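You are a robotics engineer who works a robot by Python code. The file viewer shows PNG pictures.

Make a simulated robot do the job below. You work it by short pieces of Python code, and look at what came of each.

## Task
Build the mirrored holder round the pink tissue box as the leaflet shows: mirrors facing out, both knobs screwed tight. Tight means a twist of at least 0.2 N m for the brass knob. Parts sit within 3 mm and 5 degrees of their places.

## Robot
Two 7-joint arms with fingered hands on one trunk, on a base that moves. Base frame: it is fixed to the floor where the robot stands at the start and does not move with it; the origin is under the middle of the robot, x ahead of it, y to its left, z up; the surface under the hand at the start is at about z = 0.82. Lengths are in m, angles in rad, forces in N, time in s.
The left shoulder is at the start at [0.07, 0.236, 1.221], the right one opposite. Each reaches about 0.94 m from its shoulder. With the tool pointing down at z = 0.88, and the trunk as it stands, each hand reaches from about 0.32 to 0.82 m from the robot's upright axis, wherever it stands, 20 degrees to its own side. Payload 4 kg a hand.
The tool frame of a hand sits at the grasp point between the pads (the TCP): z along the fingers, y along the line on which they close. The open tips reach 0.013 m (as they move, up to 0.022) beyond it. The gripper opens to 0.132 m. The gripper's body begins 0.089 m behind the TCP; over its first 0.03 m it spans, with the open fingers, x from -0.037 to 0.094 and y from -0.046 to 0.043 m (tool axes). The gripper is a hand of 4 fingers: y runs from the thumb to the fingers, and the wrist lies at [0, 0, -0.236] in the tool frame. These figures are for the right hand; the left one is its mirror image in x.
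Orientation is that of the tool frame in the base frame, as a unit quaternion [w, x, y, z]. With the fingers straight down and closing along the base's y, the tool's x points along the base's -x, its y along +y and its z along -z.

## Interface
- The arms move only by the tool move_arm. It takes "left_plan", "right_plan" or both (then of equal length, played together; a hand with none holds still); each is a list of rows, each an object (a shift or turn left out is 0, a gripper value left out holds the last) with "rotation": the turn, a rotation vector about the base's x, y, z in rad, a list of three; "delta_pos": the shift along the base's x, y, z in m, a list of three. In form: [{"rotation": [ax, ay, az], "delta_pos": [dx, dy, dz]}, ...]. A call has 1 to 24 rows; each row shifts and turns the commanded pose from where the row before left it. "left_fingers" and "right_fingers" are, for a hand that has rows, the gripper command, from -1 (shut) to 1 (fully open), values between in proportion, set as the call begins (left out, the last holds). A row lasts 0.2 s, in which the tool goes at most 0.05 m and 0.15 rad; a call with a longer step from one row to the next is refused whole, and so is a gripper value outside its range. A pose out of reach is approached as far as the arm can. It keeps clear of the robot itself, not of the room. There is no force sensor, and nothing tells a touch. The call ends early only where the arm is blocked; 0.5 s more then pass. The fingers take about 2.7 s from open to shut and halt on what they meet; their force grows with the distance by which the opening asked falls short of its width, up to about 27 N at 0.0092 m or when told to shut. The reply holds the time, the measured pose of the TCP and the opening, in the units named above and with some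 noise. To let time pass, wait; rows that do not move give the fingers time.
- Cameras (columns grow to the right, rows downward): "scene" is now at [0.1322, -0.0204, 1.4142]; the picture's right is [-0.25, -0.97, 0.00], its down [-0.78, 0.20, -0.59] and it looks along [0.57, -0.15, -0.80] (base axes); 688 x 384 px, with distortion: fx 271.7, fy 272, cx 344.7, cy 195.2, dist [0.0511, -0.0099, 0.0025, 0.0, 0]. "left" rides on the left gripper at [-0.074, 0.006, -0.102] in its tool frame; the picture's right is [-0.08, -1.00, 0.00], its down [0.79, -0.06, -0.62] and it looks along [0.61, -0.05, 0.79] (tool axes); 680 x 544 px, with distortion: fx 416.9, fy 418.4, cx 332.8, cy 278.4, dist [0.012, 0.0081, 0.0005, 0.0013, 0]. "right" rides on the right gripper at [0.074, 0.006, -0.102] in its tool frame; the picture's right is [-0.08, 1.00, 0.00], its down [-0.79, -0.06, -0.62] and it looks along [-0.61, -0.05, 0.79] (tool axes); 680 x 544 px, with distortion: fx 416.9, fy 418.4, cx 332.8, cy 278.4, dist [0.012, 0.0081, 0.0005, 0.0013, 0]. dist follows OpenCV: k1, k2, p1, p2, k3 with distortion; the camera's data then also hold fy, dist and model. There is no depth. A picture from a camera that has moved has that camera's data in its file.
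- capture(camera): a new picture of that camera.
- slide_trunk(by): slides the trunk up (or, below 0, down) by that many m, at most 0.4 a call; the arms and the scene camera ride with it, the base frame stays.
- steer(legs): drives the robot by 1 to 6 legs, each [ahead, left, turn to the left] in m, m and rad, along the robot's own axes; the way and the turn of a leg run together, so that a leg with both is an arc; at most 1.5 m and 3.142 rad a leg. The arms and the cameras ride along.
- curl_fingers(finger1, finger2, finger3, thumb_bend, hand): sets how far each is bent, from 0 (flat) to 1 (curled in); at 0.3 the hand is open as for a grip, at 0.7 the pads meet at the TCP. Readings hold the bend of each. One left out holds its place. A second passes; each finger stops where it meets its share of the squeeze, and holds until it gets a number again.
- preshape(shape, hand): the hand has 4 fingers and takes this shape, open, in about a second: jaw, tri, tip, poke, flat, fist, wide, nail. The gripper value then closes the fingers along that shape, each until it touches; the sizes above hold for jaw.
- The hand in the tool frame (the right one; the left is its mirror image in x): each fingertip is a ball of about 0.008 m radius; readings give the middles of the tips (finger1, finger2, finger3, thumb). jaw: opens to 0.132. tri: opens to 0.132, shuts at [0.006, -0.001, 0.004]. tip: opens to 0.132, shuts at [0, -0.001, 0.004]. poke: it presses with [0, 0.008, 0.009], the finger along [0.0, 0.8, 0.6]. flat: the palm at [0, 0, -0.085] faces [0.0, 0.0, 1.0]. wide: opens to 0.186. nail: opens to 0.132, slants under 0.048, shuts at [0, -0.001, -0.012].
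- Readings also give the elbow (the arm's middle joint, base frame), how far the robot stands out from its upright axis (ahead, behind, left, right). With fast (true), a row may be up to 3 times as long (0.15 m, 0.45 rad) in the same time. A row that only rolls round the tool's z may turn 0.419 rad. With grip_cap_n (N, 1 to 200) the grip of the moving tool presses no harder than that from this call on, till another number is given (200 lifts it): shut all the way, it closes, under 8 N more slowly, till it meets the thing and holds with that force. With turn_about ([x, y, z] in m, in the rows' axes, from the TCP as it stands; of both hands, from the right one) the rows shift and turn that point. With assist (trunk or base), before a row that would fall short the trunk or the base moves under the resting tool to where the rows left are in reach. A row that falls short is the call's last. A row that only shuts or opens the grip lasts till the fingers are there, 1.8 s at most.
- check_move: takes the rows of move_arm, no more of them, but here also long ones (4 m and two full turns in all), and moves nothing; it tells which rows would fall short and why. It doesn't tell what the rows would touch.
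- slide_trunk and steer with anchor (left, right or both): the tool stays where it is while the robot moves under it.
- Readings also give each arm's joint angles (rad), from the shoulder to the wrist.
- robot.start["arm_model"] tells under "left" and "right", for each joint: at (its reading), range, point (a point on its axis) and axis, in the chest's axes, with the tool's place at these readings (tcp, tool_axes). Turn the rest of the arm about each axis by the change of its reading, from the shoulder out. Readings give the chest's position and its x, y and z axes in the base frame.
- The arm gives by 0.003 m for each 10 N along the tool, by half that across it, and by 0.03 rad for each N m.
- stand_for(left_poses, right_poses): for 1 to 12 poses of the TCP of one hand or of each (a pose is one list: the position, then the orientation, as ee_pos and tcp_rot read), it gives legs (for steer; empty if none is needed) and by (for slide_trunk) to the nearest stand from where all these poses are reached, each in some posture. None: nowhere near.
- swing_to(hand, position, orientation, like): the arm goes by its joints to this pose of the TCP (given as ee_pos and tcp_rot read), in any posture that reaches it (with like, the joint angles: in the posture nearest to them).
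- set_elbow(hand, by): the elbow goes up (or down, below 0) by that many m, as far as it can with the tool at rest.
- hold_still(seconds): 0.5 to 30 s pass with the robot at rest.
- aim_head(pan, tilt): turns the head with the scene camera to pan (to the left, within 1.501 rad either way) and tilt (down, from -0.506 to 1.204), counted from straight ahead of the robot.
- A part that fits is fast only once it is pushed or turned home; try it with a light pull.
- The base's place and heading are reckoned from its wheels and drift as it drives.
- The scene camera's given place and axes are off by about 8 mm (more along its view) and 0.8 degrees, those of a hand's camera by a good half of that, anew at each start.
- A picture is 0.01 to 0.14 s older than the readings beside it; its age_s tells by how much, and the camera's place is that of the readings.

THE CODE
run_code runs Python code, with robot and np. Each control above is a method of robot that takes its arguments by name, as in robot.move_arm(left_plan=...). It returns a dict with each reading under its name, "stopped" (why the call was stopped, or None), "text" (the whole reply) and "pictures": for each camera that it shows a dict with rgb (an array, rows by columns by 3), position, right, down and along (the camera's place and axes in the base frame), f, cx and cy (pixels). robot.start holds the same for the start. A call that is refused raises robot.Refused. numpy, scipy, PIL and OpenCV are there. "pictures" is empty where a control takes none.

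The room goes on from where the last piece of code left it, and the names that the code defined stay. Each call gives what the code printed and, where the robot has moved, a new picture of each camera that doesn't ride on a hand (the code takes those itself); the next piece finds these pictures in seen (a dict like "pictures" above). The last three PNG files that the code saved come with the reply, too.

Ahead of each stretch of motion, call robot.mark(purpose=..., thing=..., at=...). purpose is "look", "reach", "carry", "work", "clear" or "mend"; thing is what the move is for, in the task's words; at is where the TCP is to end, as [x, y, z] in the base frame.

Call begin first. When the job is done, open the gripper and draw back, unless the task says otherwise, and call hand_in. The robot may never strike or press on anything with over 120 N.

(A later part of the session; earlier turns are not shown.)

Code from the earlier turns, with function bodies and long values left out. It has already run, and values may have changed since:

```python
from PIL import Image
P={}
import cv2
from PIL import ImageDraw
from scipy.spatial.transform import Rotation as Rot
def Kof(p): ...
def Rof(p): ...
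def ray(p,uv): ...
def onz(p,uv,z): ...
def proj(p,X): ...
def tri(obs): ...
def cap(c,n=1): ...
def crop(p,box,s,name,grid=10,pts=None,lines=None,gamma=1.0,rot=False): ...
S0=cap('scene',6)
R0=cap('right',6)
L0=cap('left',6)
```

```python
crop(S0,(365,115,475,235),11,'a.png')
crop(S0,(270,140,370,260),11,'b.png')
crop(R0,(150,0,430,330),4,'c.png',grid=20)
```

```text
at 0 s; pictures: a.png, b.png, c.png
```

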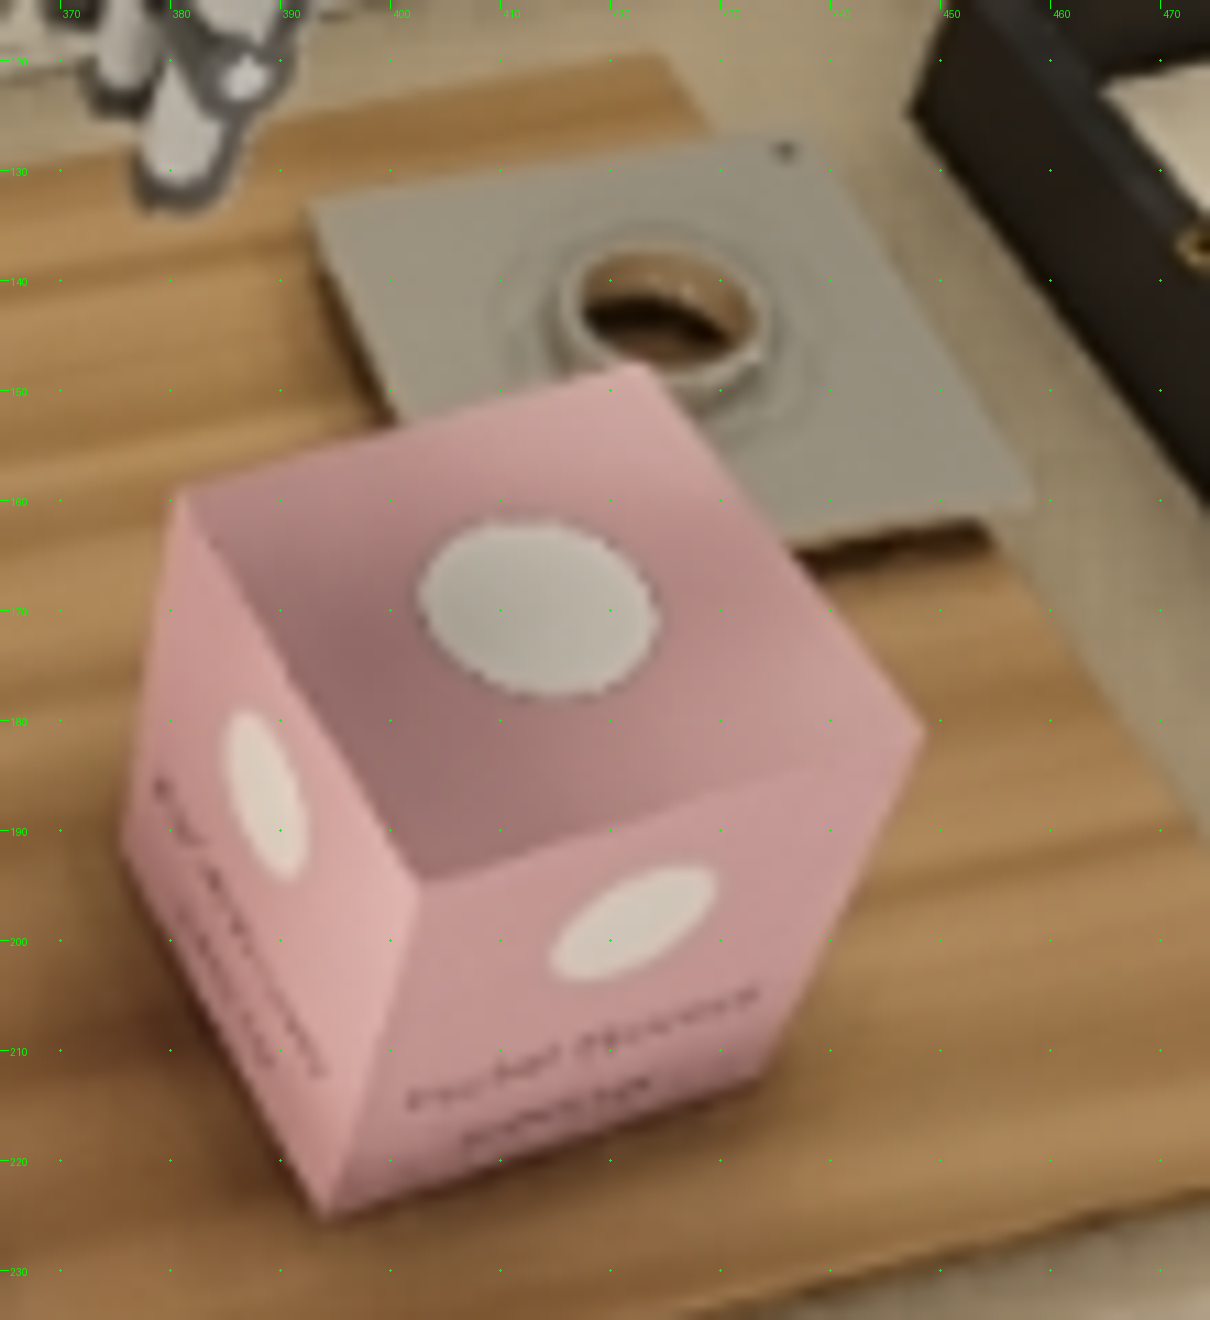

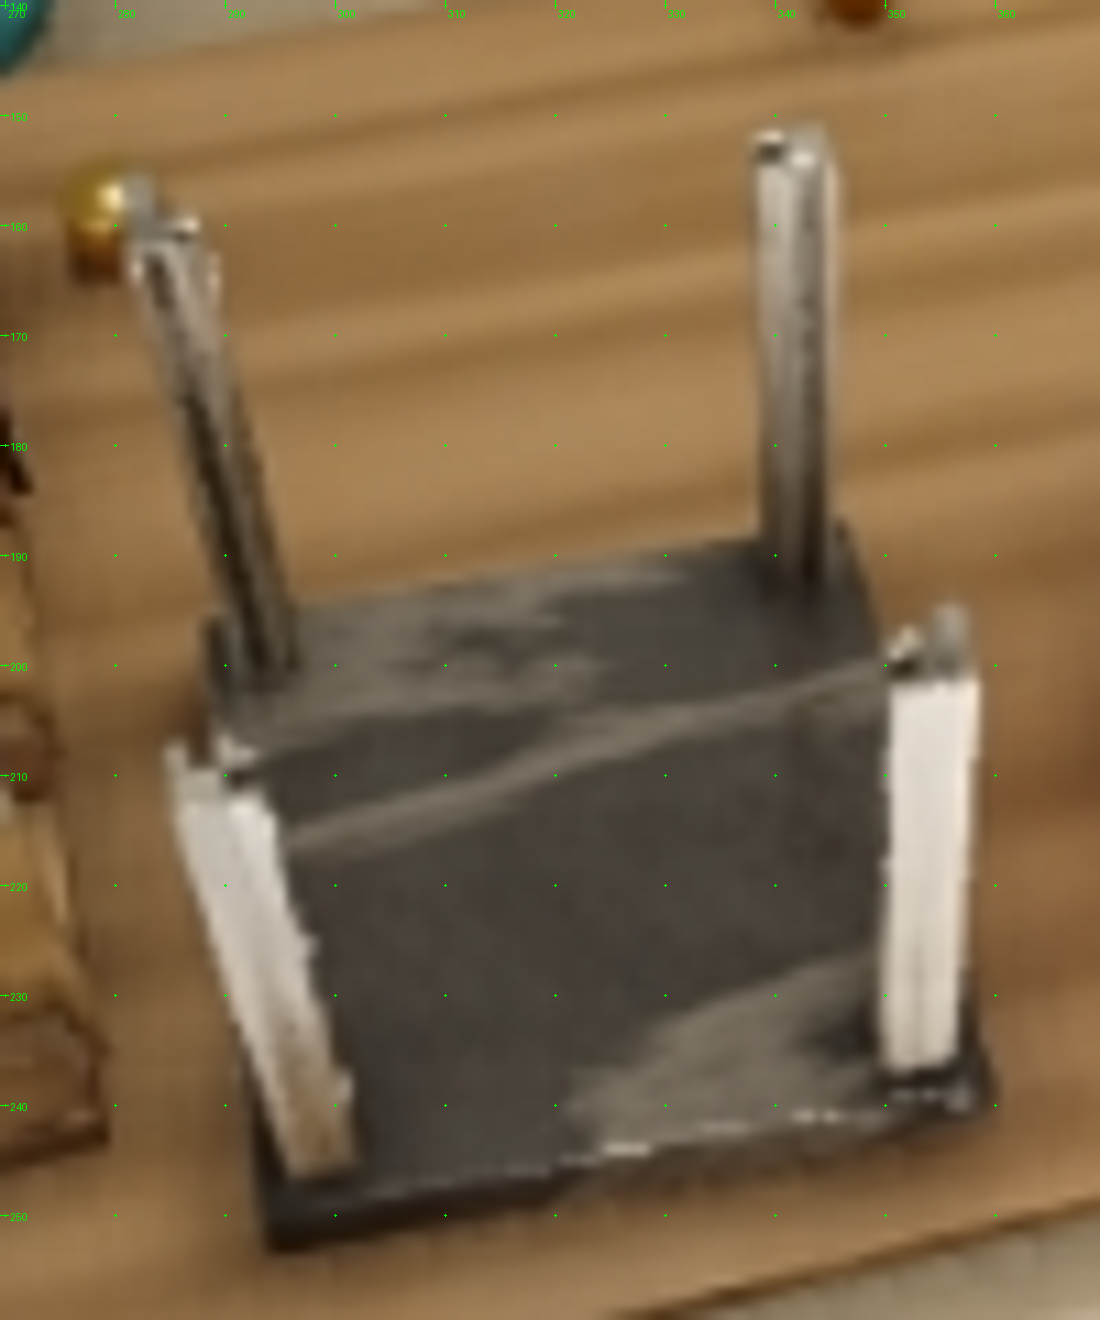

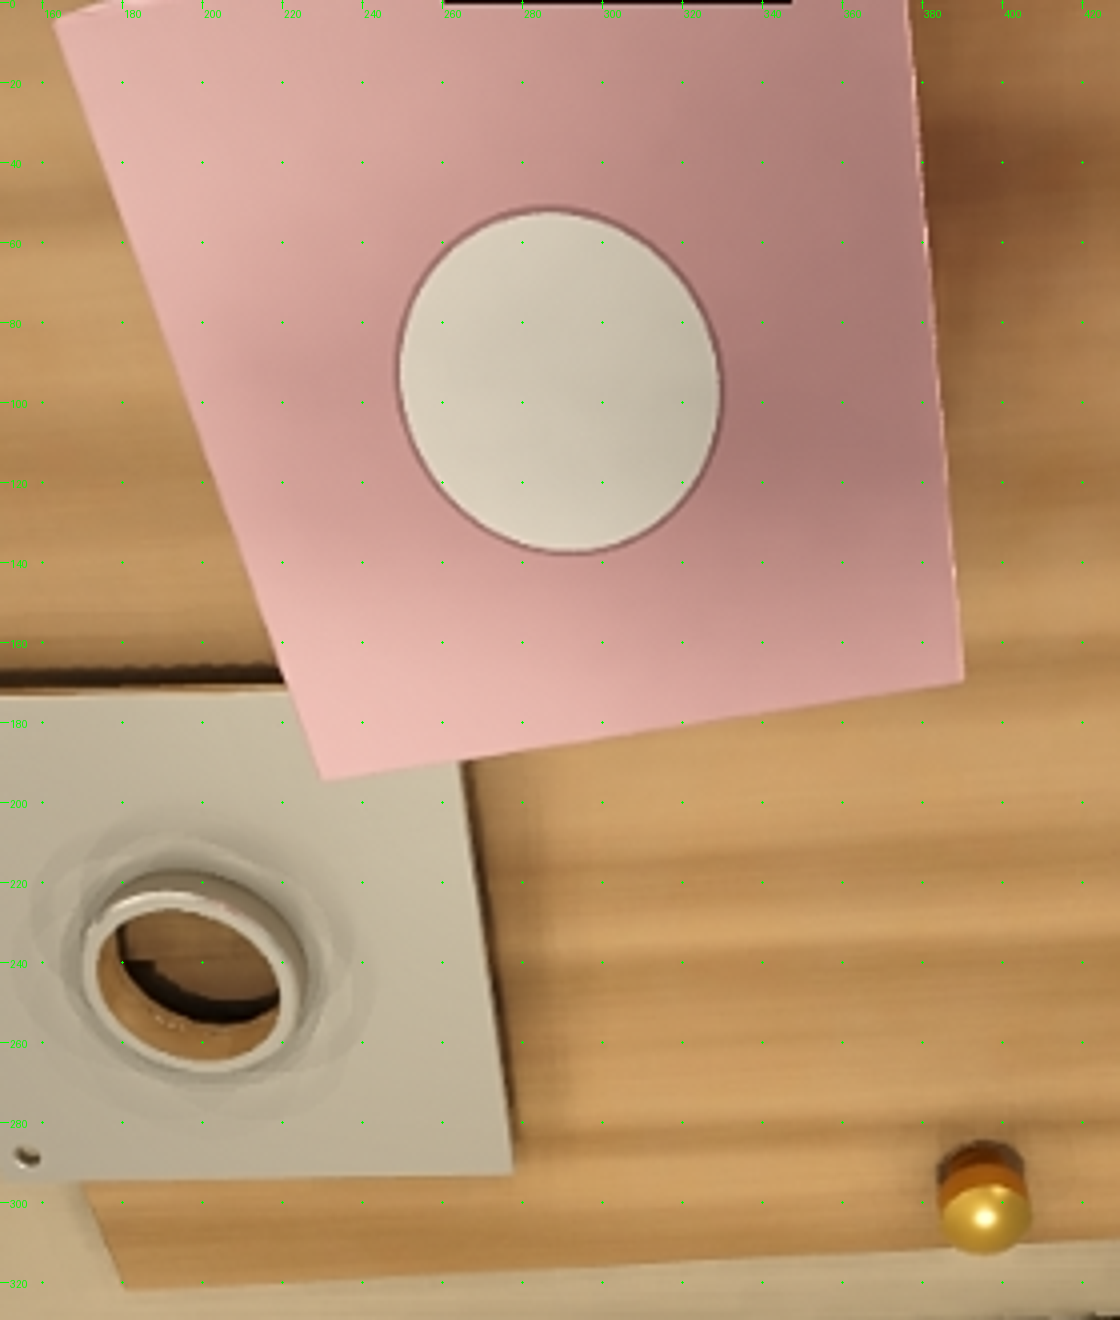

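```python
obs={
'boxFR':[(S0,(422.6,147.2)),(R0,(229.8,194.8))],
'boxFL':[(S0,(380.3,158.8)),(R0,(390.5,169.5))],
'boxNR':[(S0,(448.6,181.2)),(R0,(163,4.8))],
'lidhole':[(S0,(435.8,128.3)),(R0,(156.3,288.6))],
'lidFL':[(S0,(392,133)),(R0,(277.7,293.2))],
'lidNR':[(S0,(458.5,160.5)),(R0,(104,174.5))],
'knob1':[(S0,(347.5,135.5)),(R0,(395.7,301.5))],
'postFR':[(S0,(344.5,150.8)),(R0,(533.8,205.3))],
'baseFR':[(S0,(346.2,186.8)),(R0,(462.7,136.3))],
'boardFR':[(S0,(424.5,119.2)),(R0,(180.5,321.8))],
'M2L':[(S0,(202.5,184)),(L0,(400.5,87))],
'M2R':[(S0,(262.5,172.3)),(L0,(606.5,102))],
'M1L':[(S0,(200.3,216)),(L0,(380.5,208.5))],
'M1R':[(S0,(266,202.3)),(L0,(552,220))],
'baseFL':[(S0,(288,195.7)),(L0,(581,20))],
'boardNL':[(S0,(219.7,287)),(L0,(339,201.5))],
}
for k,o in obs.items(): print(k,*tri(o))
```

```text
boxFR [ 0.5329 -0.3152  0.9725] [array([1.8, 0.6]), array([6. , 3.7])]
boxFL [ 0.5281 -0.2107  0.9648] [array([1.4, 1.2]), array([4.2, 5.2])]
boxNR [ 0.4277 -0.3249  0.9725] [array([1.5, 0. ]), array([6.4, 2.8])]
lidhole [ 0.6649 -0.4346  0.8963] [array([1.7, 0.3]), array([4.9, 1.8])]
lidFL [ 0.7156 -0.3252  0.8574] [array([1.2, 1.3]), array([2.8, 3.8])]
lidNR [ 0.5476 -0.4463  0.8815] [array([ 1.3, -0.1]), array([4.2, 0.6])]
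knob1 [ 0.7428 -0.1912  0.8534] [array([0.8, 1.5]), array([1.8, 4. ])]
postFR [ 0.5435 -0.1291  0.9955] [array([0.8, 1.2]), array([2.4, 4.6])]
baseFR [ 0.5495 -0.1366  0.8592] [array([1.2, 1.1]), array([2.8, 3.9])]
boardFR [ 0.7393 -0.4408  0.8687] [array([1.7, 0.9]), array([4.2, 2.9])]
M2L [0.539  0.1646 0.9852] [array([ 1.5, -0.9]), array([-5.4,  2.3])]
M2R [0.5399 0.0478 0.9872] [array([ 0.9, -1.1]), array([-6.4,  2.1])]
M1L [0.4617 0.1647 0.9843] [array([ 2., -1.]), array([-5. ,  1.8])]
M1R [0.4627 0.0469 0.9854] [array([ 1.4, -1.4]), array([-5.9,  1.4])]
baseFL [0.5668 0.0131 0.8575] [array([ 0.7, -0.9]), array([-4.3,  1.9])]
boardNL [0.3845 0.1838 0.8297] [array([ 1.4, -0.8]), array([-2.5,  1. ])]
at 0 s; pictures: none, as the robot has not moved
```

```python
import time
t=time.time()
rs=[robot.capture(camera='right') for i in range(12)]
print(time.time()-t, rs[0].keys()); print(rs[0]['text'])
for k in ['position','right','down','along']:
    A=np.array([r['pictures']['right'][k] for r in rs]); print(k,A.mean(0),A.std(0)*1000)
for k in rs[0]:
    if k.startswith('right_') and k!='right_shape':
        A=np.array([r[k] for r in rs],float); print(k,A.mean(0),A.std(0)*1000)
print([m for m in dir(robot) if not m.startswith('_')])
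print(np.std([r['pictures']['right']['rgb'].astype(float) for r in rs],0).mean())
```

```text
9.985666990280151 dict_keys(['stopped', 'text', 'taken', 'pictures'])
taken
position [ 0.4112 -0.2424  1.22  ] [0. 0. 0.]
right [0.0771 0.997  0.0018] [0. 0. 0.]
down [ 0.7858 -0.0619  0.6155] [0. 0. 0.]
along [ 0.6137 -0.0461 -0.7881] [0. 0. 0.]
['Refused', 'start']
5.019430691198025
at 0 s; pictures: none, as the robot has not moved
```

```python
def q2R(q): return Rot.from_quat([q[1],q[2],q[3],q[0]]).as_matrix()
def R2q(R):
    q=Rot.from_matrix(R).as_quat(); return [q[3],q[0],q[1],q[2]]
st=robot.start
for h,p in (('right',R0),('left',L0)):
    Rt=q2R(st[h+'_tcp_rot']); t=np.array(st[h+'_ee_pos'])
    print(h,Rt.T@(p['position']-t)); print(Rt.T@Rof(p))
Rt=q2R(st['right_tcp_rot']); t=np.array(st['right_ee_pos'])
def intool(uv,x):
    d=Rt.T@ray(R0,uv); o=Rt.T@(R0['position']-t); return o+d*(x-o[0])/d[0]
for n,uv,x in [('th dist',(64,270),0.011),('th mid',(48,357),0.011),('f1 dist',(663,148),0.034),('th inner',(131,260),0.0),('th inner2',(130,310),0.0),('th inner3',(143,405),0.0),('th inner4',(165,480),0.0),('f2 inner',(557,222),0),('f2',(565,300),0),('f2',(555,400),0)]:
    print(n,intool(uv,x))
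tips=np.array(st['right_fingertips'])
uv=proj(R0,(Rt@tips.T).T+t); print(uv)
crop(R0,(0,0,680,544),2,'a.png',grid=0,pts=uv)
Rl=q2R(st['left_tcp_rot']); tl=np.array(st['left_ee_pos']); tipsl=(Rl@np.array(st['left_fingertips']).T).T+tl
crop(S0,(0,0,480,180),4,'b.png',grid=0,pts=proj(S0,np.r_[(Rt@tips.T).T+t,tipsl]))
crop(L0,(0,0,680,544),2,'c.png',grid=0,pts=proj(L0,tipsl))
for z in (0.96,0.965): print([onz(R0,u,z) for u in [(229.8,194.8),(390.5,169.5),(163,4.8)]])
```

```text
right [ 0.0732  0.0069 -0.1004]
[[-0.0751 -0.7859 -0.6138]
 [ 0.9972 -0.0591 -0.0464]
 [ 0.0002 -0.6156  0.7881]]
left [-0.0742  0.0055 -0.103 ]
[[-0.0754  0.7864  0.6131]
 [-0.9972 -0.059  -0.0469]
 [-0.0007 -0.6149  0.7886]]
th dist [ 0.011  -0.0708 -0.0098]
th mid [ 0.011  -0.0576 -0.0413]
f1 dist [ 0.034   0.0751 -0.0114]
th inner [ 0.     -0.0641  0.0095]
th inner2 [ 0.     -0.0547 -0.0151]
th inner3 [ 0.     -0.0395 -0.0464]
th inner4 [ 0.     -0.0293 -0.0628]
f2 inner [0.     0.0728 0.0158]
f2 [ 0.      0.0597 -0.0207]
f2 [ 0.      0.0454 -0.0496]
[[602.7163 166.8123]
 [577.0292 242.8347]
 [558.2475 298.1337]
 [ 87.7521 273.0853]]
[array([ 0.536 , -0.3223,  0.96  ]), array([ 0.5264, -0.2129,  0.96  ]), array([ 0.4271, -0.332 ,  0.96  ])]
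[array([ 0.5336, -0.3207,  0.965 ]), array([ 0.5242, -0.2134,  0.965 ]), array([ 0.4268, -0.3303,  0.965 ])]
at 0 s; pictures: a.png, b.png, c.png
```

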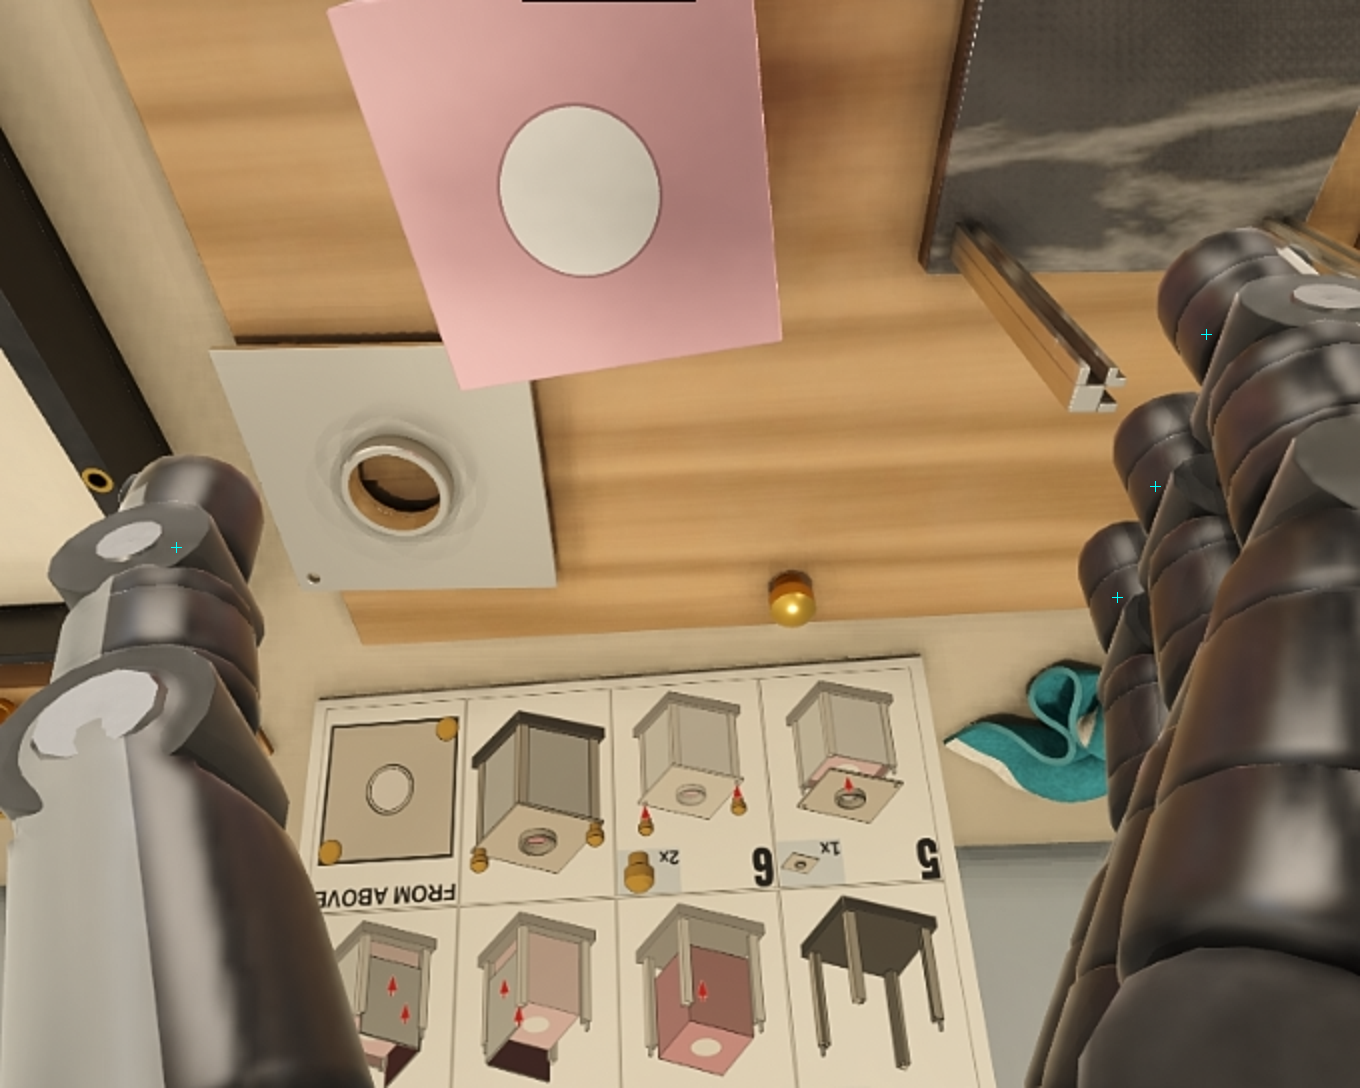

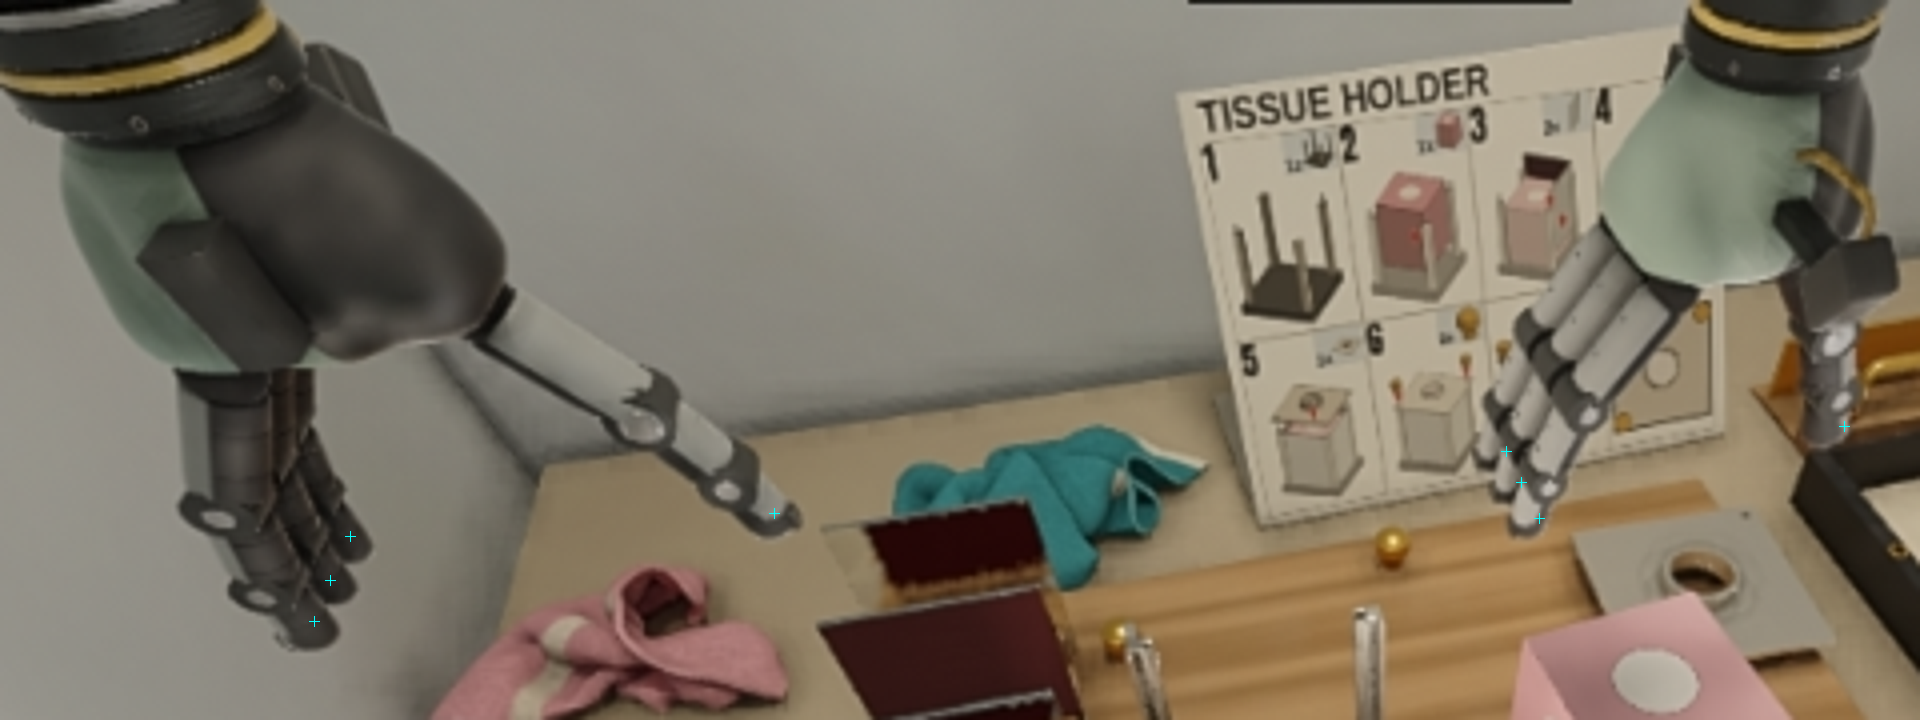

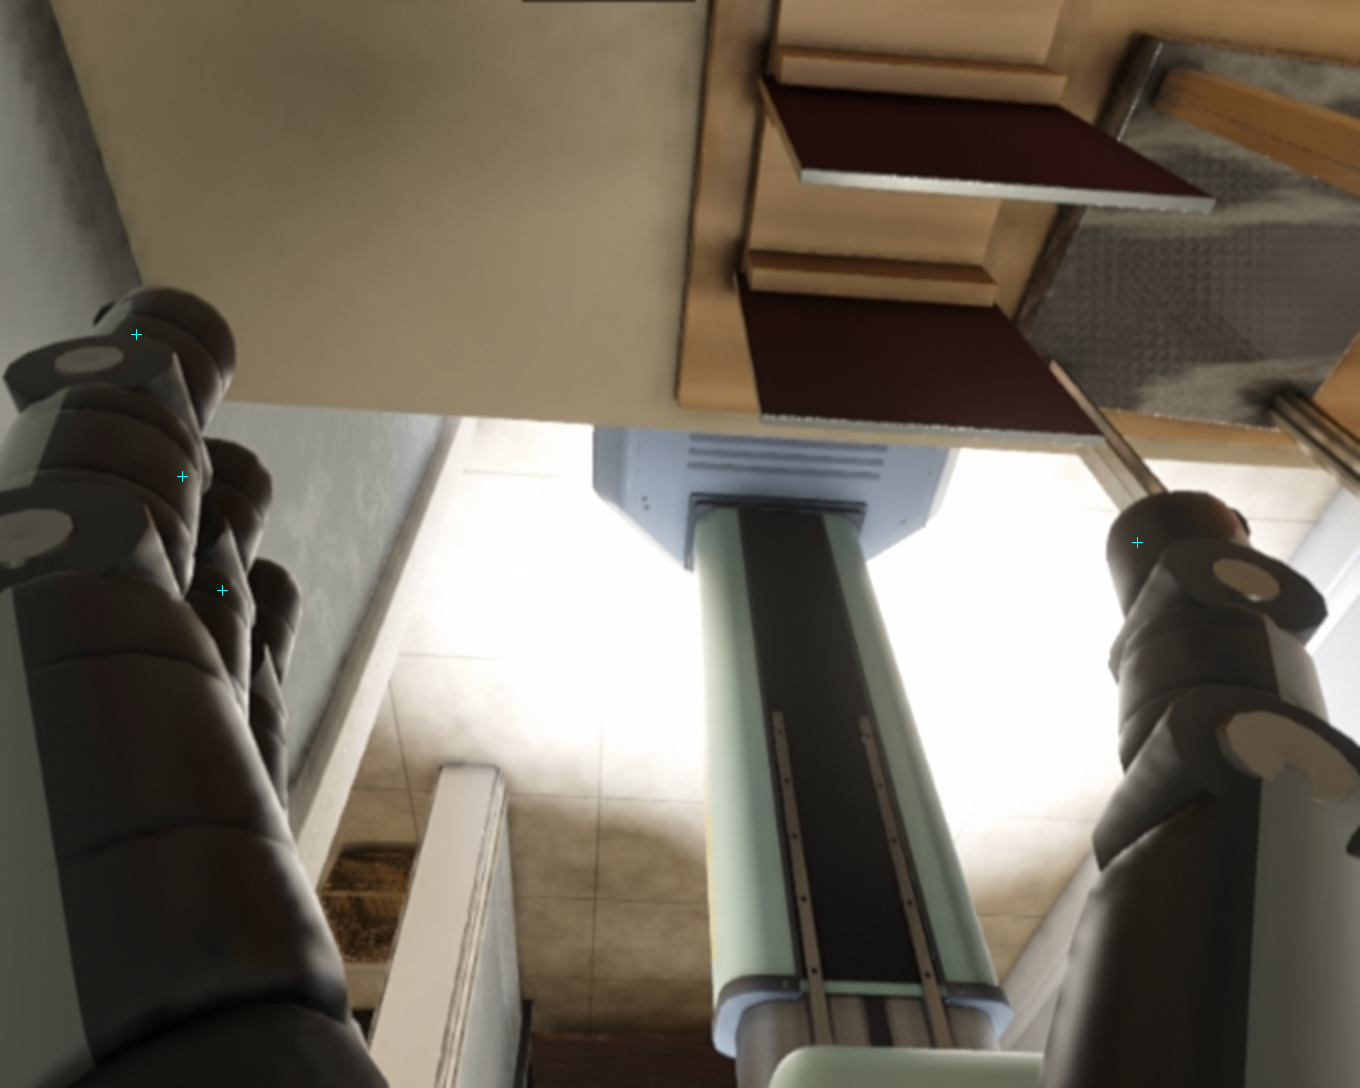

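```python
DOWN=np.diag([-1.,1,-1])
def Rz(a): return Rot.from_euler('z',a,degrees=True).as_matrix()
def Ry(a): return Rot.from_euler('y',a,degrees=True).as_matrix()
def Rx(a): return Rot.from_euler('x',a,degrees=True).as_matrix()
def yawR(a): return Rz(a)@DOWN
cmd={h:[np.array(st[h+'_ee_pos']),DOWN.copy()] for h in('left','right')}
LOG=[]; last=st
def prof(n):
    t=np.linspace(0,1,n+1)
    if n<=2: return t
    return 0.35*t+0.65*(0.5-0.5*np.cos(np.pi*t))
def path_rows(h,wps,n):
    # wps: list of (pos,R); smooth path through the waypoints, n rows
    P=[cmd[h][0]]+[np.array(w[0],float) for w in wps]; Rs=[cmd[h][1]]+[w[1] for w in wps]
    rv=[Rot.from_matrix(Rs[i+1]@Rs[i].T).as_rotvec() for i in range(len(wps))]
    L=np.array([max(np.linalg.norm(P[i+1]-P[i]),np.linalg.norm(rv[i])/3,1e-6) for i in range(len(wps))])
    c=np.r_[0,np.cumsum(L)]/L.sum()
    poses=[]
    for s in prof(n):
        i=min(np.searchsorted(c,s,side='right')-1,len(wps)-1); u=(s-c[i])/(c[i+1]-c[i])
        poses.append((P[i]+u*(P[i+1]-P[i]),Rot.from_rotvec(u*rv[i]).as_matrix()@Rs[i]))
    return [{'delta_pos':(b[0]-a[0]).tolist(),'rotation':Rot.from_matrix(b[1]@a[1].T).as_rotvec().tolist()} for a,b in zip(poses,poses[1:])]
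def plan(left=None,right=None,v=0.04,w=0.145,n=None):
    T={h:(x if isinstance(x,list) else [x]) for h,x in(('left',left),('right',right)) if x is not None}
    for k in range(n or 1,25):
        rows={h:path_rows(h,x,k) for h,x in T.items()}
        if all(np.linalg.norm(r['delta_pos'])<=v and np.linalg.norm(r['rotation'])<=w for rr in rows.values() for r in rr): return T,rows
    raise ValueError('too long')
def show(r,hs=('left','right')):
    print('t',r['clock'],'stopped',r['stopped'])
    for h in hs:
        e=np.array(r[h+'_ee_pos'])-cmd[h][0]; er=Rot.from_matrix(q2R(r[h+'_tcp_rot'])@cmd[h][1].T).as_rotvec()
        print(' ',h,r[h+'_ee_pos'],'err mm',np.round(e*1000,1),'deg',np.round(np.degrees(er),2),'gap',r[h+'_finger_gap'],'q',r[h+'_joint angles'])
def go(left=None,right=None,v=0.04,w=0.145,n=None,quiet=False,**kw):
    global last
    T,rows=plan(left,right,v,w,n)
    r=robot.move_arm(**{h+'_plan':x for h,x in rows.items()},**kw)
    for h,x in T.items(): cmd[h]=[np.array(x[-1][0],float),x[-1][1].copy()]
    last=r; LOG.append({k:x for k,x in r.items() if k!='pictures'})
    if not quiet or r['stopped']: show(r,list(T))
    if r['stopped']: print(r['text'])
    return r
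def chk(left=None,right=None):
    T,rows=plan(left,right,1,1,8)
    r=robot.check_move(**{h+'_plan':x for h,x in rows.items()}); print(r['text'])
def fg(gap): return float(np.clip(gap/0.066-1,-1,1))
V={'S0':S0,'R0':R0,'L0':L0}
for k,c in (('S0','scene'),('R0','right'),('L0','left')): V[k]['cam']=c; V[k]['rd']={a:b for a,b in st.items() if a!='pictures'}
def snap(name,n=4):
    c={'S':'scene','R':'right','L':'left'}[name[0]]
    p=cap(c,n); p['cam']=c; p['rd']={a:b for a,b in last.items() if a!='pictures'}; p['cmd']={h:[x.copy() for x in cmd[h]] for h in cmd}; V[name]=p; return p
def full(p,name,s=2,**k): return crop(p,(0,0,p['rgb'].shape[1],p['rgb'].shape[0]),s,name,grid=k.pop('grid',0),**k)
chk(left=[((0.50,0.16,1.10),yawR(45)),((0.462,0.105,1.06),yawR(90)),((0.462,0.105,0.96),yawR(90))],right=[((0.476,-0.272,0.95),yawR(5)),((0.476,-0.272,1.13),yawR(5)),((0.48,-0.06,1.13),yawR(-5)),((0.48,-0.06,0.96),yawR(-5))])
robot.mark(purpose='reach',thing='pink tissue box',at=[0.476,-0.272,0.95])
r=go(left=((0.50,0.16,1.10),yawR(45)),right=((0.478,-0.268,1.05),yawR(4)))
print(r['text']); print(list(r['pictures']))
for k in('L1','R1','S1'): snap(k)
full(V['L1'],'a.png'); full(V['R1'],'b.png')
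```

```text
right hand would fall short: row 5, 6, 7, 8 (row 5: joint 2, 5 at its end (1 is at the shoulder); short by 0.04 m and 0.035 rad; another posture of the arm reaches the last pose; with assist the robot looks for a place from which the rows are in reach)
left fingertips at the last pose, as now bent (base frame): [[0.387, 0.128, 0.957], [0.387, 0.105, 0.957], [0.387, 0.082, 0.957], [0.537, 0.105, 0.958]]
right fingertips at the last pose, as now bent (base frame): [[0.463, 0.016, 0.955], [0.486, 0.014, 0.955], [0.509, 0.012, 0.955], [0.473, -0.134, 0.956]]
t 2.9 stopped None
  left [0.4991, 0.1594, 1.1013] err mm [-0.9 -0.6  1.3] deg [0.06 0.15 0.03] gap 0.1319 q [2.426, 0.489, -2.142, 1.861, -1.255, 0.672, -1.094]
  right [0.4782, -0.2663, 1.0495] err mm [ 0.2  1.7 -0.5] deg [-0.11 -0.   -0.22] gap 0.132 q [-0.641, 2.419, 0.768, 2.019, -1.194, 0.538, 1.058]
clock: 2.9
left_ee_pos: [0.4991, 0.1594, 1.1013]
left_tcp_rot: [-0.001, -0.383, 0.924, 0.001]
left_finger_gap: 0.1319
left_shape: jaw
left_bend: [0.3, 0.3, 0.3, 0.3]
left_fingertips: [[-0.0231, 0.0733, 0.0048], [0.0003, 0.0743, 0.0058], [0.0225, 0.0734, 0.0052], [0.0005, -0.0758, 0.0043]]
left_joint angles: [2.426, 0.489, -2.142, 1.861, -1.255, 0.672, -1.094]
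left_elbow: [0.2913, 0.3754, 1.4507]
right_ee_pos: [0.4782, -0.2663, 1.0495]
right_tcp_rot: [0.0, -0.033, 0.999, -0.001]
right_finger_gap: 0.132
right_shape: jaw
right_bend: [0.3, 0.3, 0.3, 0.3]
right_fingertips: [[0.0228, 0.0744, 0.0052], [-0.0007, 0.0742, 0.0047], [-0.0224, 0.0742, 0.0047], [-0.0002, -0.0758, 0.004]]
right_joint angles: [-0.641, 2.419, 0.768, 2.019, -1.194, 0.538, 1.058]
right_elbow: [0.2528, -0.4494, 1.4292]
left joints allow a turn about the tool's z of: [2.094, -4.014]
right joints allow a turn about the tool's z of: [1.92, -4.014]
trunk travel left (down, up): [-0.7, 0.24]
robot x, y, heading: [0.0009, 0.0015, 0.001]
stands out: [0.572, 0.288, 0.452, 0.531]
chest position: [0.004, 0.0003, 1.2212]
chest axes: [[1.0, 0.0, -0.0032], [0.0, 1.0, 0.0003], [0.0032, -0.0003, 1.0]]
head pan, tilt: [-0.255, 0.932]
[]
at 3 s; pictures: scene, a.png, b.png
```

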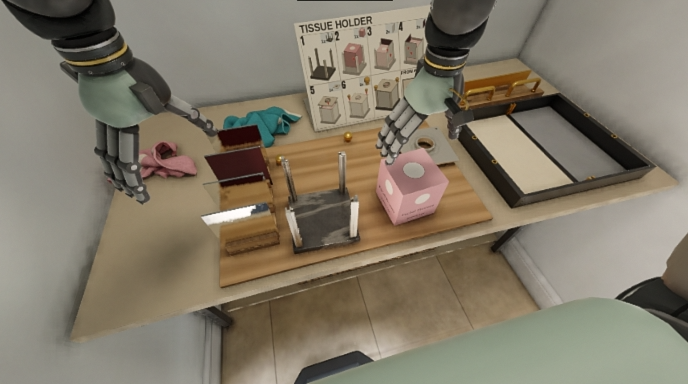

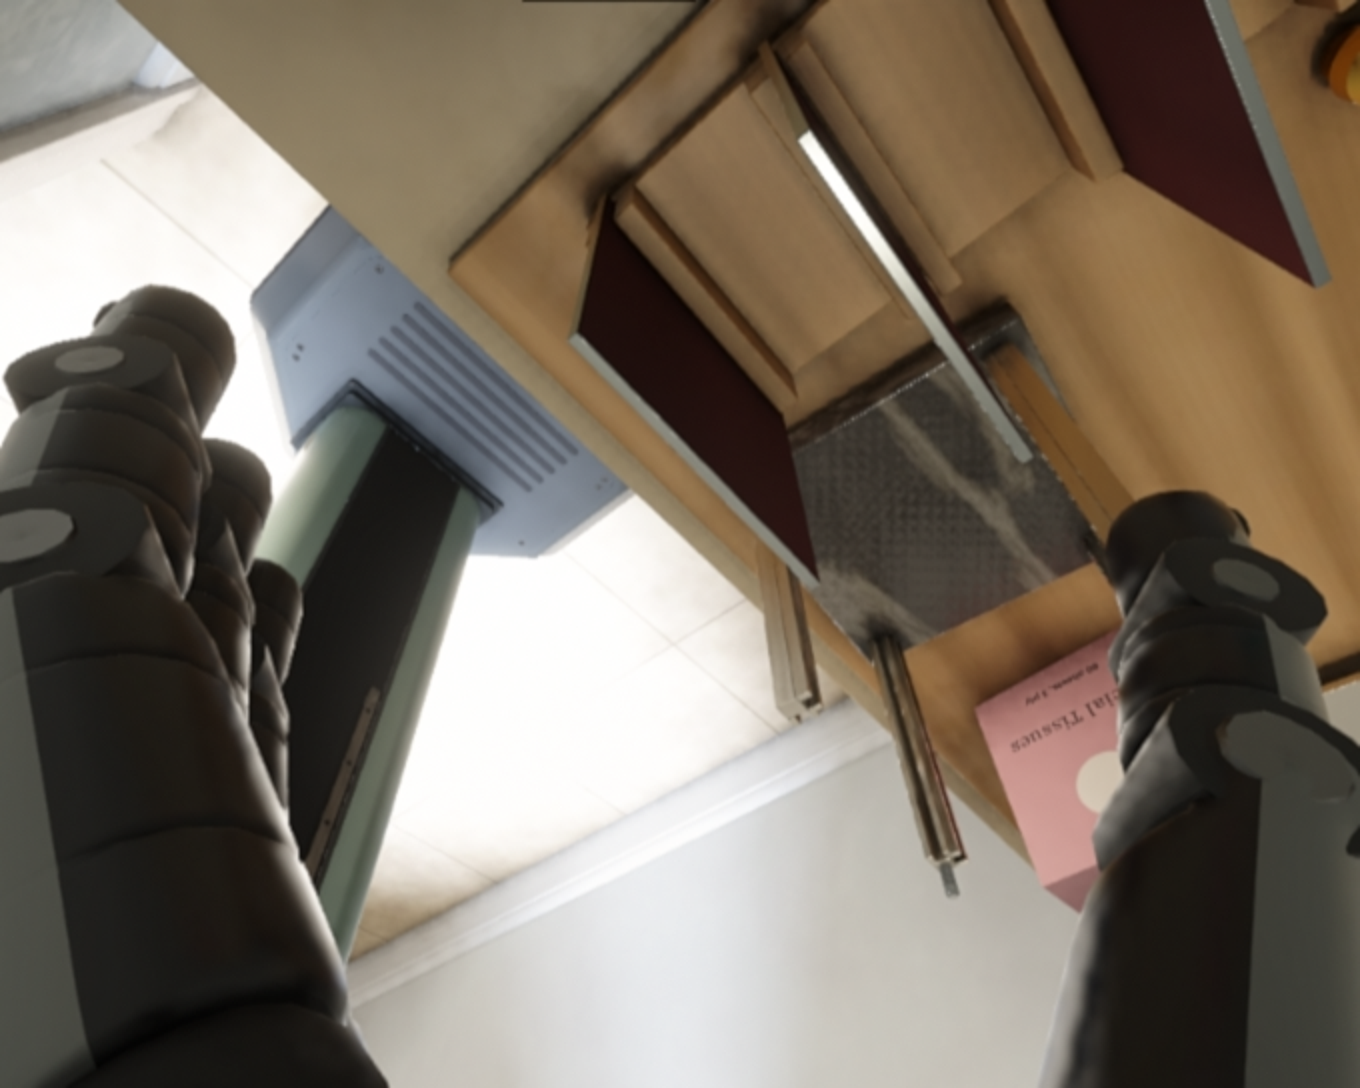

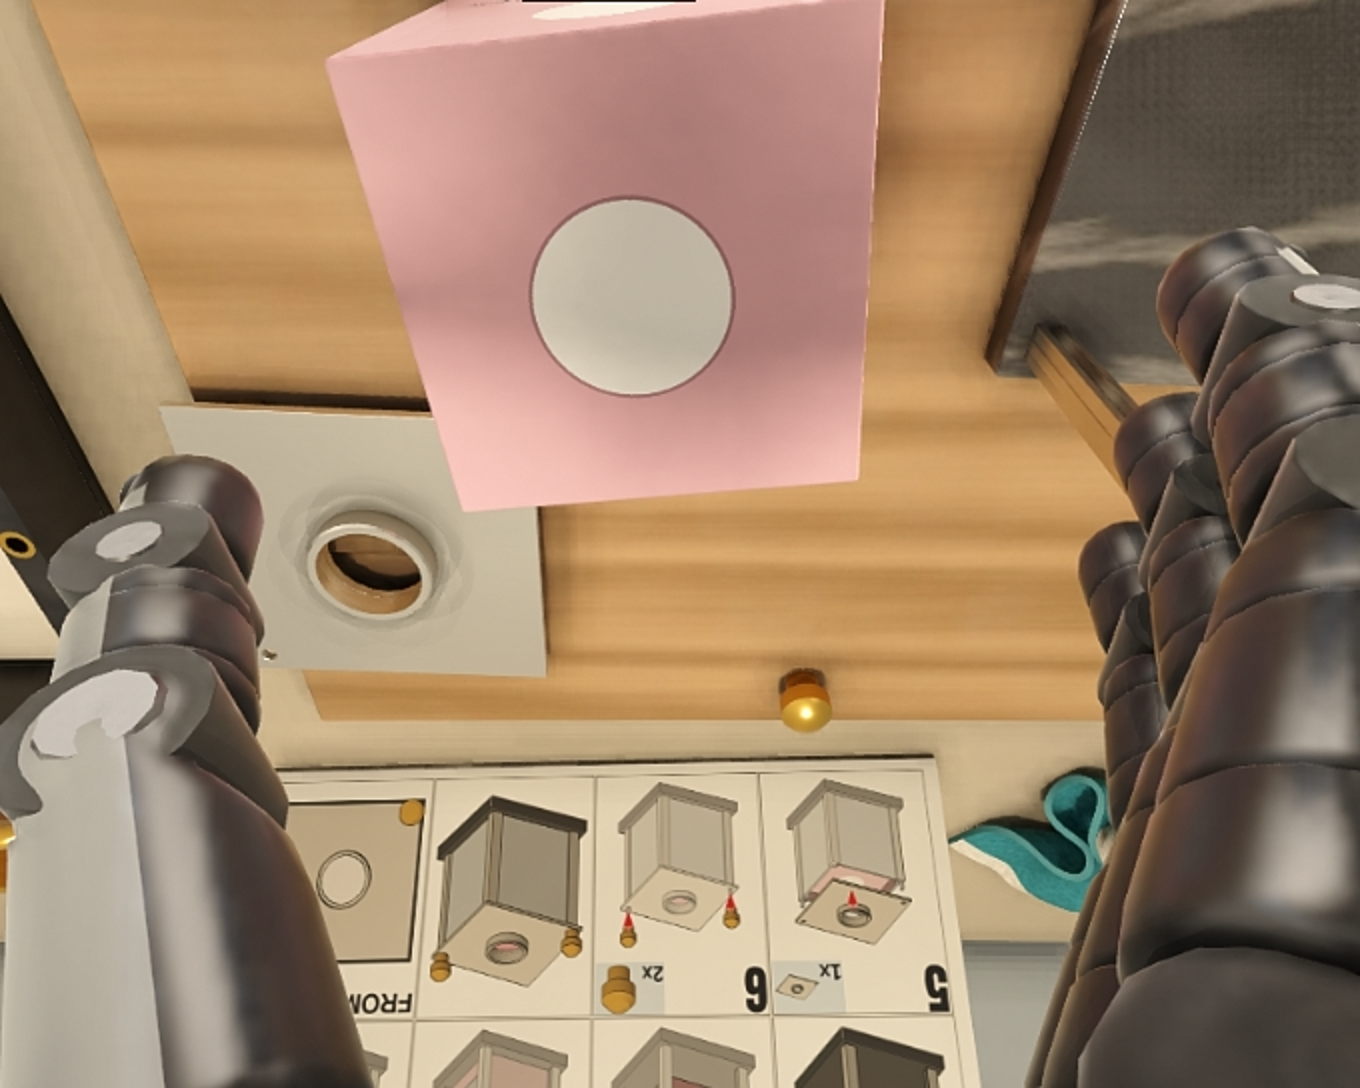

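```python
from scipy.optimize import least_squares
AM=st['arm_model']
def fk(h,q,full=False):
    m=AM[h]; R=np.eye(3); t=np.zeros(3); pts=[];axs=[]
    for i in range(7):
        a=np.array(m['axis'][i]); a/=np.linalg.norm(a); p=np.array(m['point'][i])
        pts.append(R@p+t); axs.append(R@a)
        Ri=Rot.from_rotvec(a*(q[i]-m['at'][i])).as_matrix()
        t=R@(p-Ri@p)+t; R=R@Ri
    out=(R@np.array(m['tcp'])+t,R@np.array(m['tool_axes']).T)
    return out+(np.array(pts),np.array(axs)) if full else out
def ik(h,p,R,q0,chest,marg=0.03):
    rg=np.array(AM[h]['range']); lo,hi=rg[:,0]+marg,rg[:,1]-marg
    q=np.clip(np.array(q0,float),lo,hi); p=np.array(p)-chest
    for it in range(150):
        P,Rr,pts,axs=fk(h,q,True)
        e=np.r_[p-P,0.3*Rot.from_matrix(R@Rr.T).as_rotvec()]
        J=np.r_[np.cross(axs,P-pts).T,0.3*axs.T]
        m=np.minimum(q-lo,hi-q); g=np.where(m<0.5,np.sign((lo+hi)/2-q)*(0.5-m)**2,0)
        Jp=J.T@np.linalg.inv(J@J.T+1e-4*np.eye(6))
        dq=Jp@e+(0.5*(np.eye(7)-Jp@J)@g if it<120 else 0)
        q=np.clip(q+np.clip(dq,-.2,.2),lo,hi)
    return q,np.linalg.norm(e),np.minimum(q-rg[:,0],rg[:,1]-q)
for h in('left','right'):
    print(fk(h,last[h+'_joint angles'])[0]+last['chest position'],last[h+'_ee_pos'])
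for up in (0,0.08,0.15,0.22):
    ch=np.array([0.004,0,1.2212+up]); print('UP',up)
    for h,n,p,y in [('right','box hi',(0.476,-0.272,1.12),5),('right','hold hi',(0.48,-0.06,1.12),-5),('right','hold lo',(0.48,-0.06,0.96),-5),('right','lid',(0.64,-0.39,0.85),0),('right','knob1',(0.75,-0.19,0.845),0),('right','studFL',(0.55,0.0,1.01),0),('right','studNR',(0.41,-0.12,1.01),0),
                    ('left','M1hi',(0.455,0.105,1.11),90),('left','M4hi',(0.69,0.105,1.11),90),('left','near hi',(0.42,-0.055,1.11),85),('left','right hi',(0.475,-0.12,1.11),175),('left','far hi',(0.54,-0.065,1.11),85),('left','left hi',(0.485,0.0,1.11),-5),('left','knob2',(0.68,0,0.845),90)]:
        q,e,m=ik(h,p,yawR(y),last[h+'_joint angles'],ch)
        print('  ',h,n,np.round(q,2),'err %.4f'%e,'marg %.2f j%d'%(m.min(),m.argmin()+1))
```

```text
[0.4948 0.1616 1.106 ] [0.4991, 0.1594, 1.1013]
[ 0.4747 -0.2662  1.0539] [0.4782, -0.2663, 1.0495]
UP 0
   right box hi [-0.49  2.48  0.72  1.94 -1.24  0.71  0.95] err 0.0000 marg 0.08 j2
   right hold hi [-0.91  2.54  1.36  1.79 -1.44  0.6   1.49] err 0.1083 marg 0.03 j2
   right hold lo [-1.12  2.54  1.24  1.91 -1.27  0.28  1.61] err 0.1181 marg 0.03 j2
   right lid [-1.12  2.54  0.47  1.2  -0.76  0.59  0.77] err 0.0763 marg 0.03 j2
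   right knob1 [-1.12  2.54  0.6   0.99 -0.74  0.67  1.03] err 0.3119 marg 0.03 j2
   right studFL [-1.12  2.54  1.32  1.6  -1.37  0.38  1.39] err 0.2139 marg 0.03 j2
   right studNR [-1.03  2.54  1.29  2.2  -1.31  0.38  1.62] err 0.0162 marg 0.03 j2
   left M1hi [ 2.53  0.38 -2.16  1.97 -1.07  0.74 -0.05] err 0.0000 marg 0.40 j5
   left M4hi [ 2.14 -0.17 -2.54  0.73 -1.13  1.25 -0.73] err 0.0823 marg 0.03 j3
   left near hi [ 2.47  0.03 -1.97  1.8  -0.98  0.8   0.17] err 0.0000 marg 0.43 j2
   left right hi [ 2.4  -0.2  -2.04  1.41 -1.03  0.9   1.58] err 0.0000 marg 0.20 j2
   left far hi [ 2.35 -0.15 -2.17  1.3  -1.07  0.93 -0.2 ] err 0.0000 marg 0.25 j2
   left left hi [ 2.45  0.09 -2.12  1.7  -1.01  0.81 -1.63] err 0.0000 marg 0.45 j3
   left knob2 [ 1.6  -0.33 -2.54  0.47 -1.01  0.86 -0.53] err 0.0046 marg 0.03 j3
UP 0.08
   right box hi [-0.67  2.4   0.76  2.02 -1.19  0.51  1.02] err 0.0000 marg 0.16 j2
   right hold hi [-1.12  2.54  1.41  1.86 -1.44  0.4   1.56] err 0.1011 marg 0.03 j2
   right hold lo [-1.12  2.54  1.06  1.91 -1.08  0.17  1.64] err 0.1556 marg 0.03 j2
   right lid [-1.12  2.54  0.34  1.18 -0.51  0.56  0.9 ] err 0.1631 marg 0.03 j2
   right knob1 [-1.12  2.54  0.54  1.01 -0.59  0.6   1.11] err 0.3634 marg 0.03 j2
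   right studFL [-1.12  2.54  1.17  1.65 -1.18  0.3   1.45] err 0.2318 marg 0.03 j2
   right studNR [-1.12  2.54  1.15  2.2  -1.19  0.18  1.63] err 0.0366 marg 0.03 j2
   left M1hi [ 2.34  0.4  -2.15  2.04 -1.04  0.53 -0.  ] err 0.0000 marg 0.42 j3
   left M4hi [ 1.99 -0.08 -2.45  0.76 -1.23  0.94 -0.76] err 0.0000 marg 0.11 j3
   left near hi [ 2.29  0.02 -1.97  1.86 -0.99  0.59  0.2 ] err 0.0000 marg 0.42 j2
   left right hi [ 2.21 -0.19 -2.01  1.47 -1.06  0.69  1.61] err 0.0000 marg 0.21 j2
   left far hi [ 2.19 -0.12 -2.13  1.37 -1.06  0.72 -0.16] err 0.0000 marg 0.28 j2
   left left hi [ 2.28  0.11 -2.11  1.76 -1.    0.61 -1.59] err 0.0000 marg 0.46 j3
   left knob2 [ 1.45 -0.36 -2.54  0.37 -0.74  0.94 -0.32] err 0.1137 marg 0.03 j3
UP 0.15
   right box hi [-0.83  2.38  0.75  2.04 -1.11  0.35  1.05] err 0.0000 marg 0.18 j2
   right hold hi [-1.12  2.54  1.26  1.9  -1.29  0.3   1.61] err 0.1151 marg 0.03 j2
   right hold lo [-1.12  2.54  0.93  1.89 -0.93  0.07  1.64] err 0.2056 marg 0.03 j2
   right lid [-1.12  2.54  0.28  1.16 -0.35  0.51  0.98] err 0.2510 marg 0.03 j2
   right knob1 [-1.12  2.54  0.55  0.93 -0.49  0.55  1.17] err 0.3716 marg 0.03 j2
   right studFL [-1.12  2.54  1.05  1.67 -1.03  0.22  1.49] err 0.2640 marg 0.03 j2
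   right studNR [-1.12  2.54  0.96  2.17 -1.02  0.04  1.62] err 0.0824 marg 0.03 j2
   left M1hi [ 2.16  0.4  -2.15  2.05 -1.04  0.34  0.  ] err 0.0000 marg 0.42 j3
   left M4hi [ 1.87 -0.03 -2.34  0.78 -1.21  0.76 -0.73] err 0.0000 marg 0.23 j3
   left near hi [ 2.12 -0.   -2.    1.86 -1.    0.41  0.2 ] err 0.0000 marg 0.40 j2
   left right hi [ 2.05 -0.19 -2.01  1.47 -1.08  0.52  1.6 ] err 0.0000 marg 0.21 j2
   left far hi [ 2.03 -0.11 -2.11  1.38 -1.07  0.56 -0.15] err 0.0000 marg 0.29 j2
   left left hi [ 2.12  0.1  -2.11  1.77 -1.    0.45 -1.58] err 0.0000 marg 0.46 j3
   left knob2 [ 1.29 -0.37 -2.54  0.16 -0.24  1.11  0.11] err 0.2229 marg 0.03 j3
UP 0.22
   right box hi [-0.97  2.41  0.69  2.02 -0.99  0.22  1.06] err 0.0000 marg 0.15 j2
   right hold hi [-1.12  2.54  1.11  1.91 -1.12  0.2   1.63] err 0.1441 marg 0.03 j2
   right hold lo [-1.12  2.54  0.82  1.86 -0.79 -0.02  1.63] err 0.2679 marg 0.03 j2
   right lid [-1.12  2.54  0.24  1.17 -0.24  0.44  1.03] err 0.3590 marg 0.03 j2
   right knob1 [-1.12  2.54  0.44  1.15 -0.39  0.41  1.16] err 0.5316 marg 0.03 j2
   right studFL [-1.12  2.54  0.94  1.67 -0.9   0.14  1.51] err 0.3097 marg 0.03 j2
   right studNR [-1.12  2.54  0.81  2.11 -0.86 -0.08  1.59] err 0.1461 marg 0.03 j2
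   left M1hi [ 1.97  0.4  -2.15  2.01 -1.05  0.17 -0.03] err 0.0000 marg 0.42 j3
   left M4hi [ 1.73 -0.02 -2.28  0.73 -1.18  0.63 -0.75] err 0.0000 marg 0.28 j3
   left near hi [ 1.94 -0.03 -2.04  1.82 -1.02  0.25  0.17] err 0.0000 marg 0.37 j2
   left right hi [ 1.87 -0.21 -2.02  1.43 -1.1   0.36  1.57] err 0.0000 marg 0.20 j2
   left far hi [ 1.87 -0.12 -2.11  1.33 -1.07  0.42 -0.19] err 0.0000 marg 0.29 j2
   left left hi [ 1.94  0.09 -2.12  1.73 -1.01  0.29 -1.61] err 0.0000 marg 0.45 j3
   left knob2 [ 1.36 -0.17 -2.54  0.28  0.02  0.91  0.32] err 0.2839 marg 0.03 j3
at 3 s; pictures: none, as the robot has not moved
```

```python
rng=np.random.default_rng(0)
def sols(h,p,R,ch,n=40):
    rg=np.array(AM[h]['range']); out=[]
    for i in range(n):
        q,e,m=ik(h,p,R,rng.uniform(rg[:,0],rg[:,1]),ch)
        if e<1e-3 and all(np.abs(q-o[0]).max()>0.5 for o in out): out.append((q,m.min(),fk(h,q,True)[2][3]+ch))
    return out
ch=np.array([0.004,0,1.2212])
for n,p,y in [('box',(0.476,-0.272,1.0),5),('hold hi',(0.48,-0.06,1.12),-5),('lid',(0.64,-0.39,0.85),0),('knob1',(0.75,-0.19,0.845),0)]:
    print(n)
    for q,m,el in sols('right',p,yawR(y),ch): print('   ',np.round(q,2),'%.2f'%m,np.round(el,2))
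print('left knob2')
for q,m,el in sols('left',(0.68,0,0.845),yawR(90),ch): print('   ',np.round(q,2),'%.2f'%m,np.round(el,2))
print(robot.stand_for(right_poses=[list(p)+R2q(yawR(y)) for p,y in [((0.476,-0.272,1.12),5),((0.48,-0.06,1.12),-5),((0.64,-0.39,0.85),0),((0.75,-0.19,0.845),0)]])['text'])
```

```text
box
    [ 2.32  0.79 -2.29  2.03 -1.22  0.39  1.03] 0.24 [ 0.27 -0.47  1.39]
    [-0.77  2.38  0.77  2.03 -1.15  0.41  1.04] 0.18 [ 0.27 -0.46  1.4 ]
hold hi
    [ 2.5   0.24 -2.15  1.81 -1.04  0.8   1.61] 0.41 [ 0.29 -0.29  1.49]
lid
    [ 1.74 -0.08  2.21  1.08  1.08  0.43  2.09] 0.32 [ 0.42 -0.23  1.26]
    [ 0.68  0.21  0.1   1.26  0.25 -1.97 -2.01] 0.03 [ 0.31 -0.31  0.98]
    [ 1.74  0.62 -2.21  1.05 -1.15  0.38  0.47] 0.31 [ 0.37 -0.42  1.25]
knob1
    [ 1.11 -0.09 -0.06  0.5   0.32 -1.62 -1.78] 0.31 [ 0.39 -0.2   1.1 ]
    [ 1.14 -0.02  0.    0.45 -0.43 -1.59 -1.12] 0.38 [ 0.4  -0.23  1.11]
left knob2
    [ 0.91 -0.29 -0.13  0.82 -0.35 -1.77 -2.48] 0.11 [0.35 0.13 1.04]
    [ 1.14 -0.24 -0.1   0.42 -1.04 -1.58 -1.84] 0.16 [0.39 0.15 1.11]
legs: [[0.15, 0.0, 0.0]]
by: 0.0
at 3 s; pictures: scene
```

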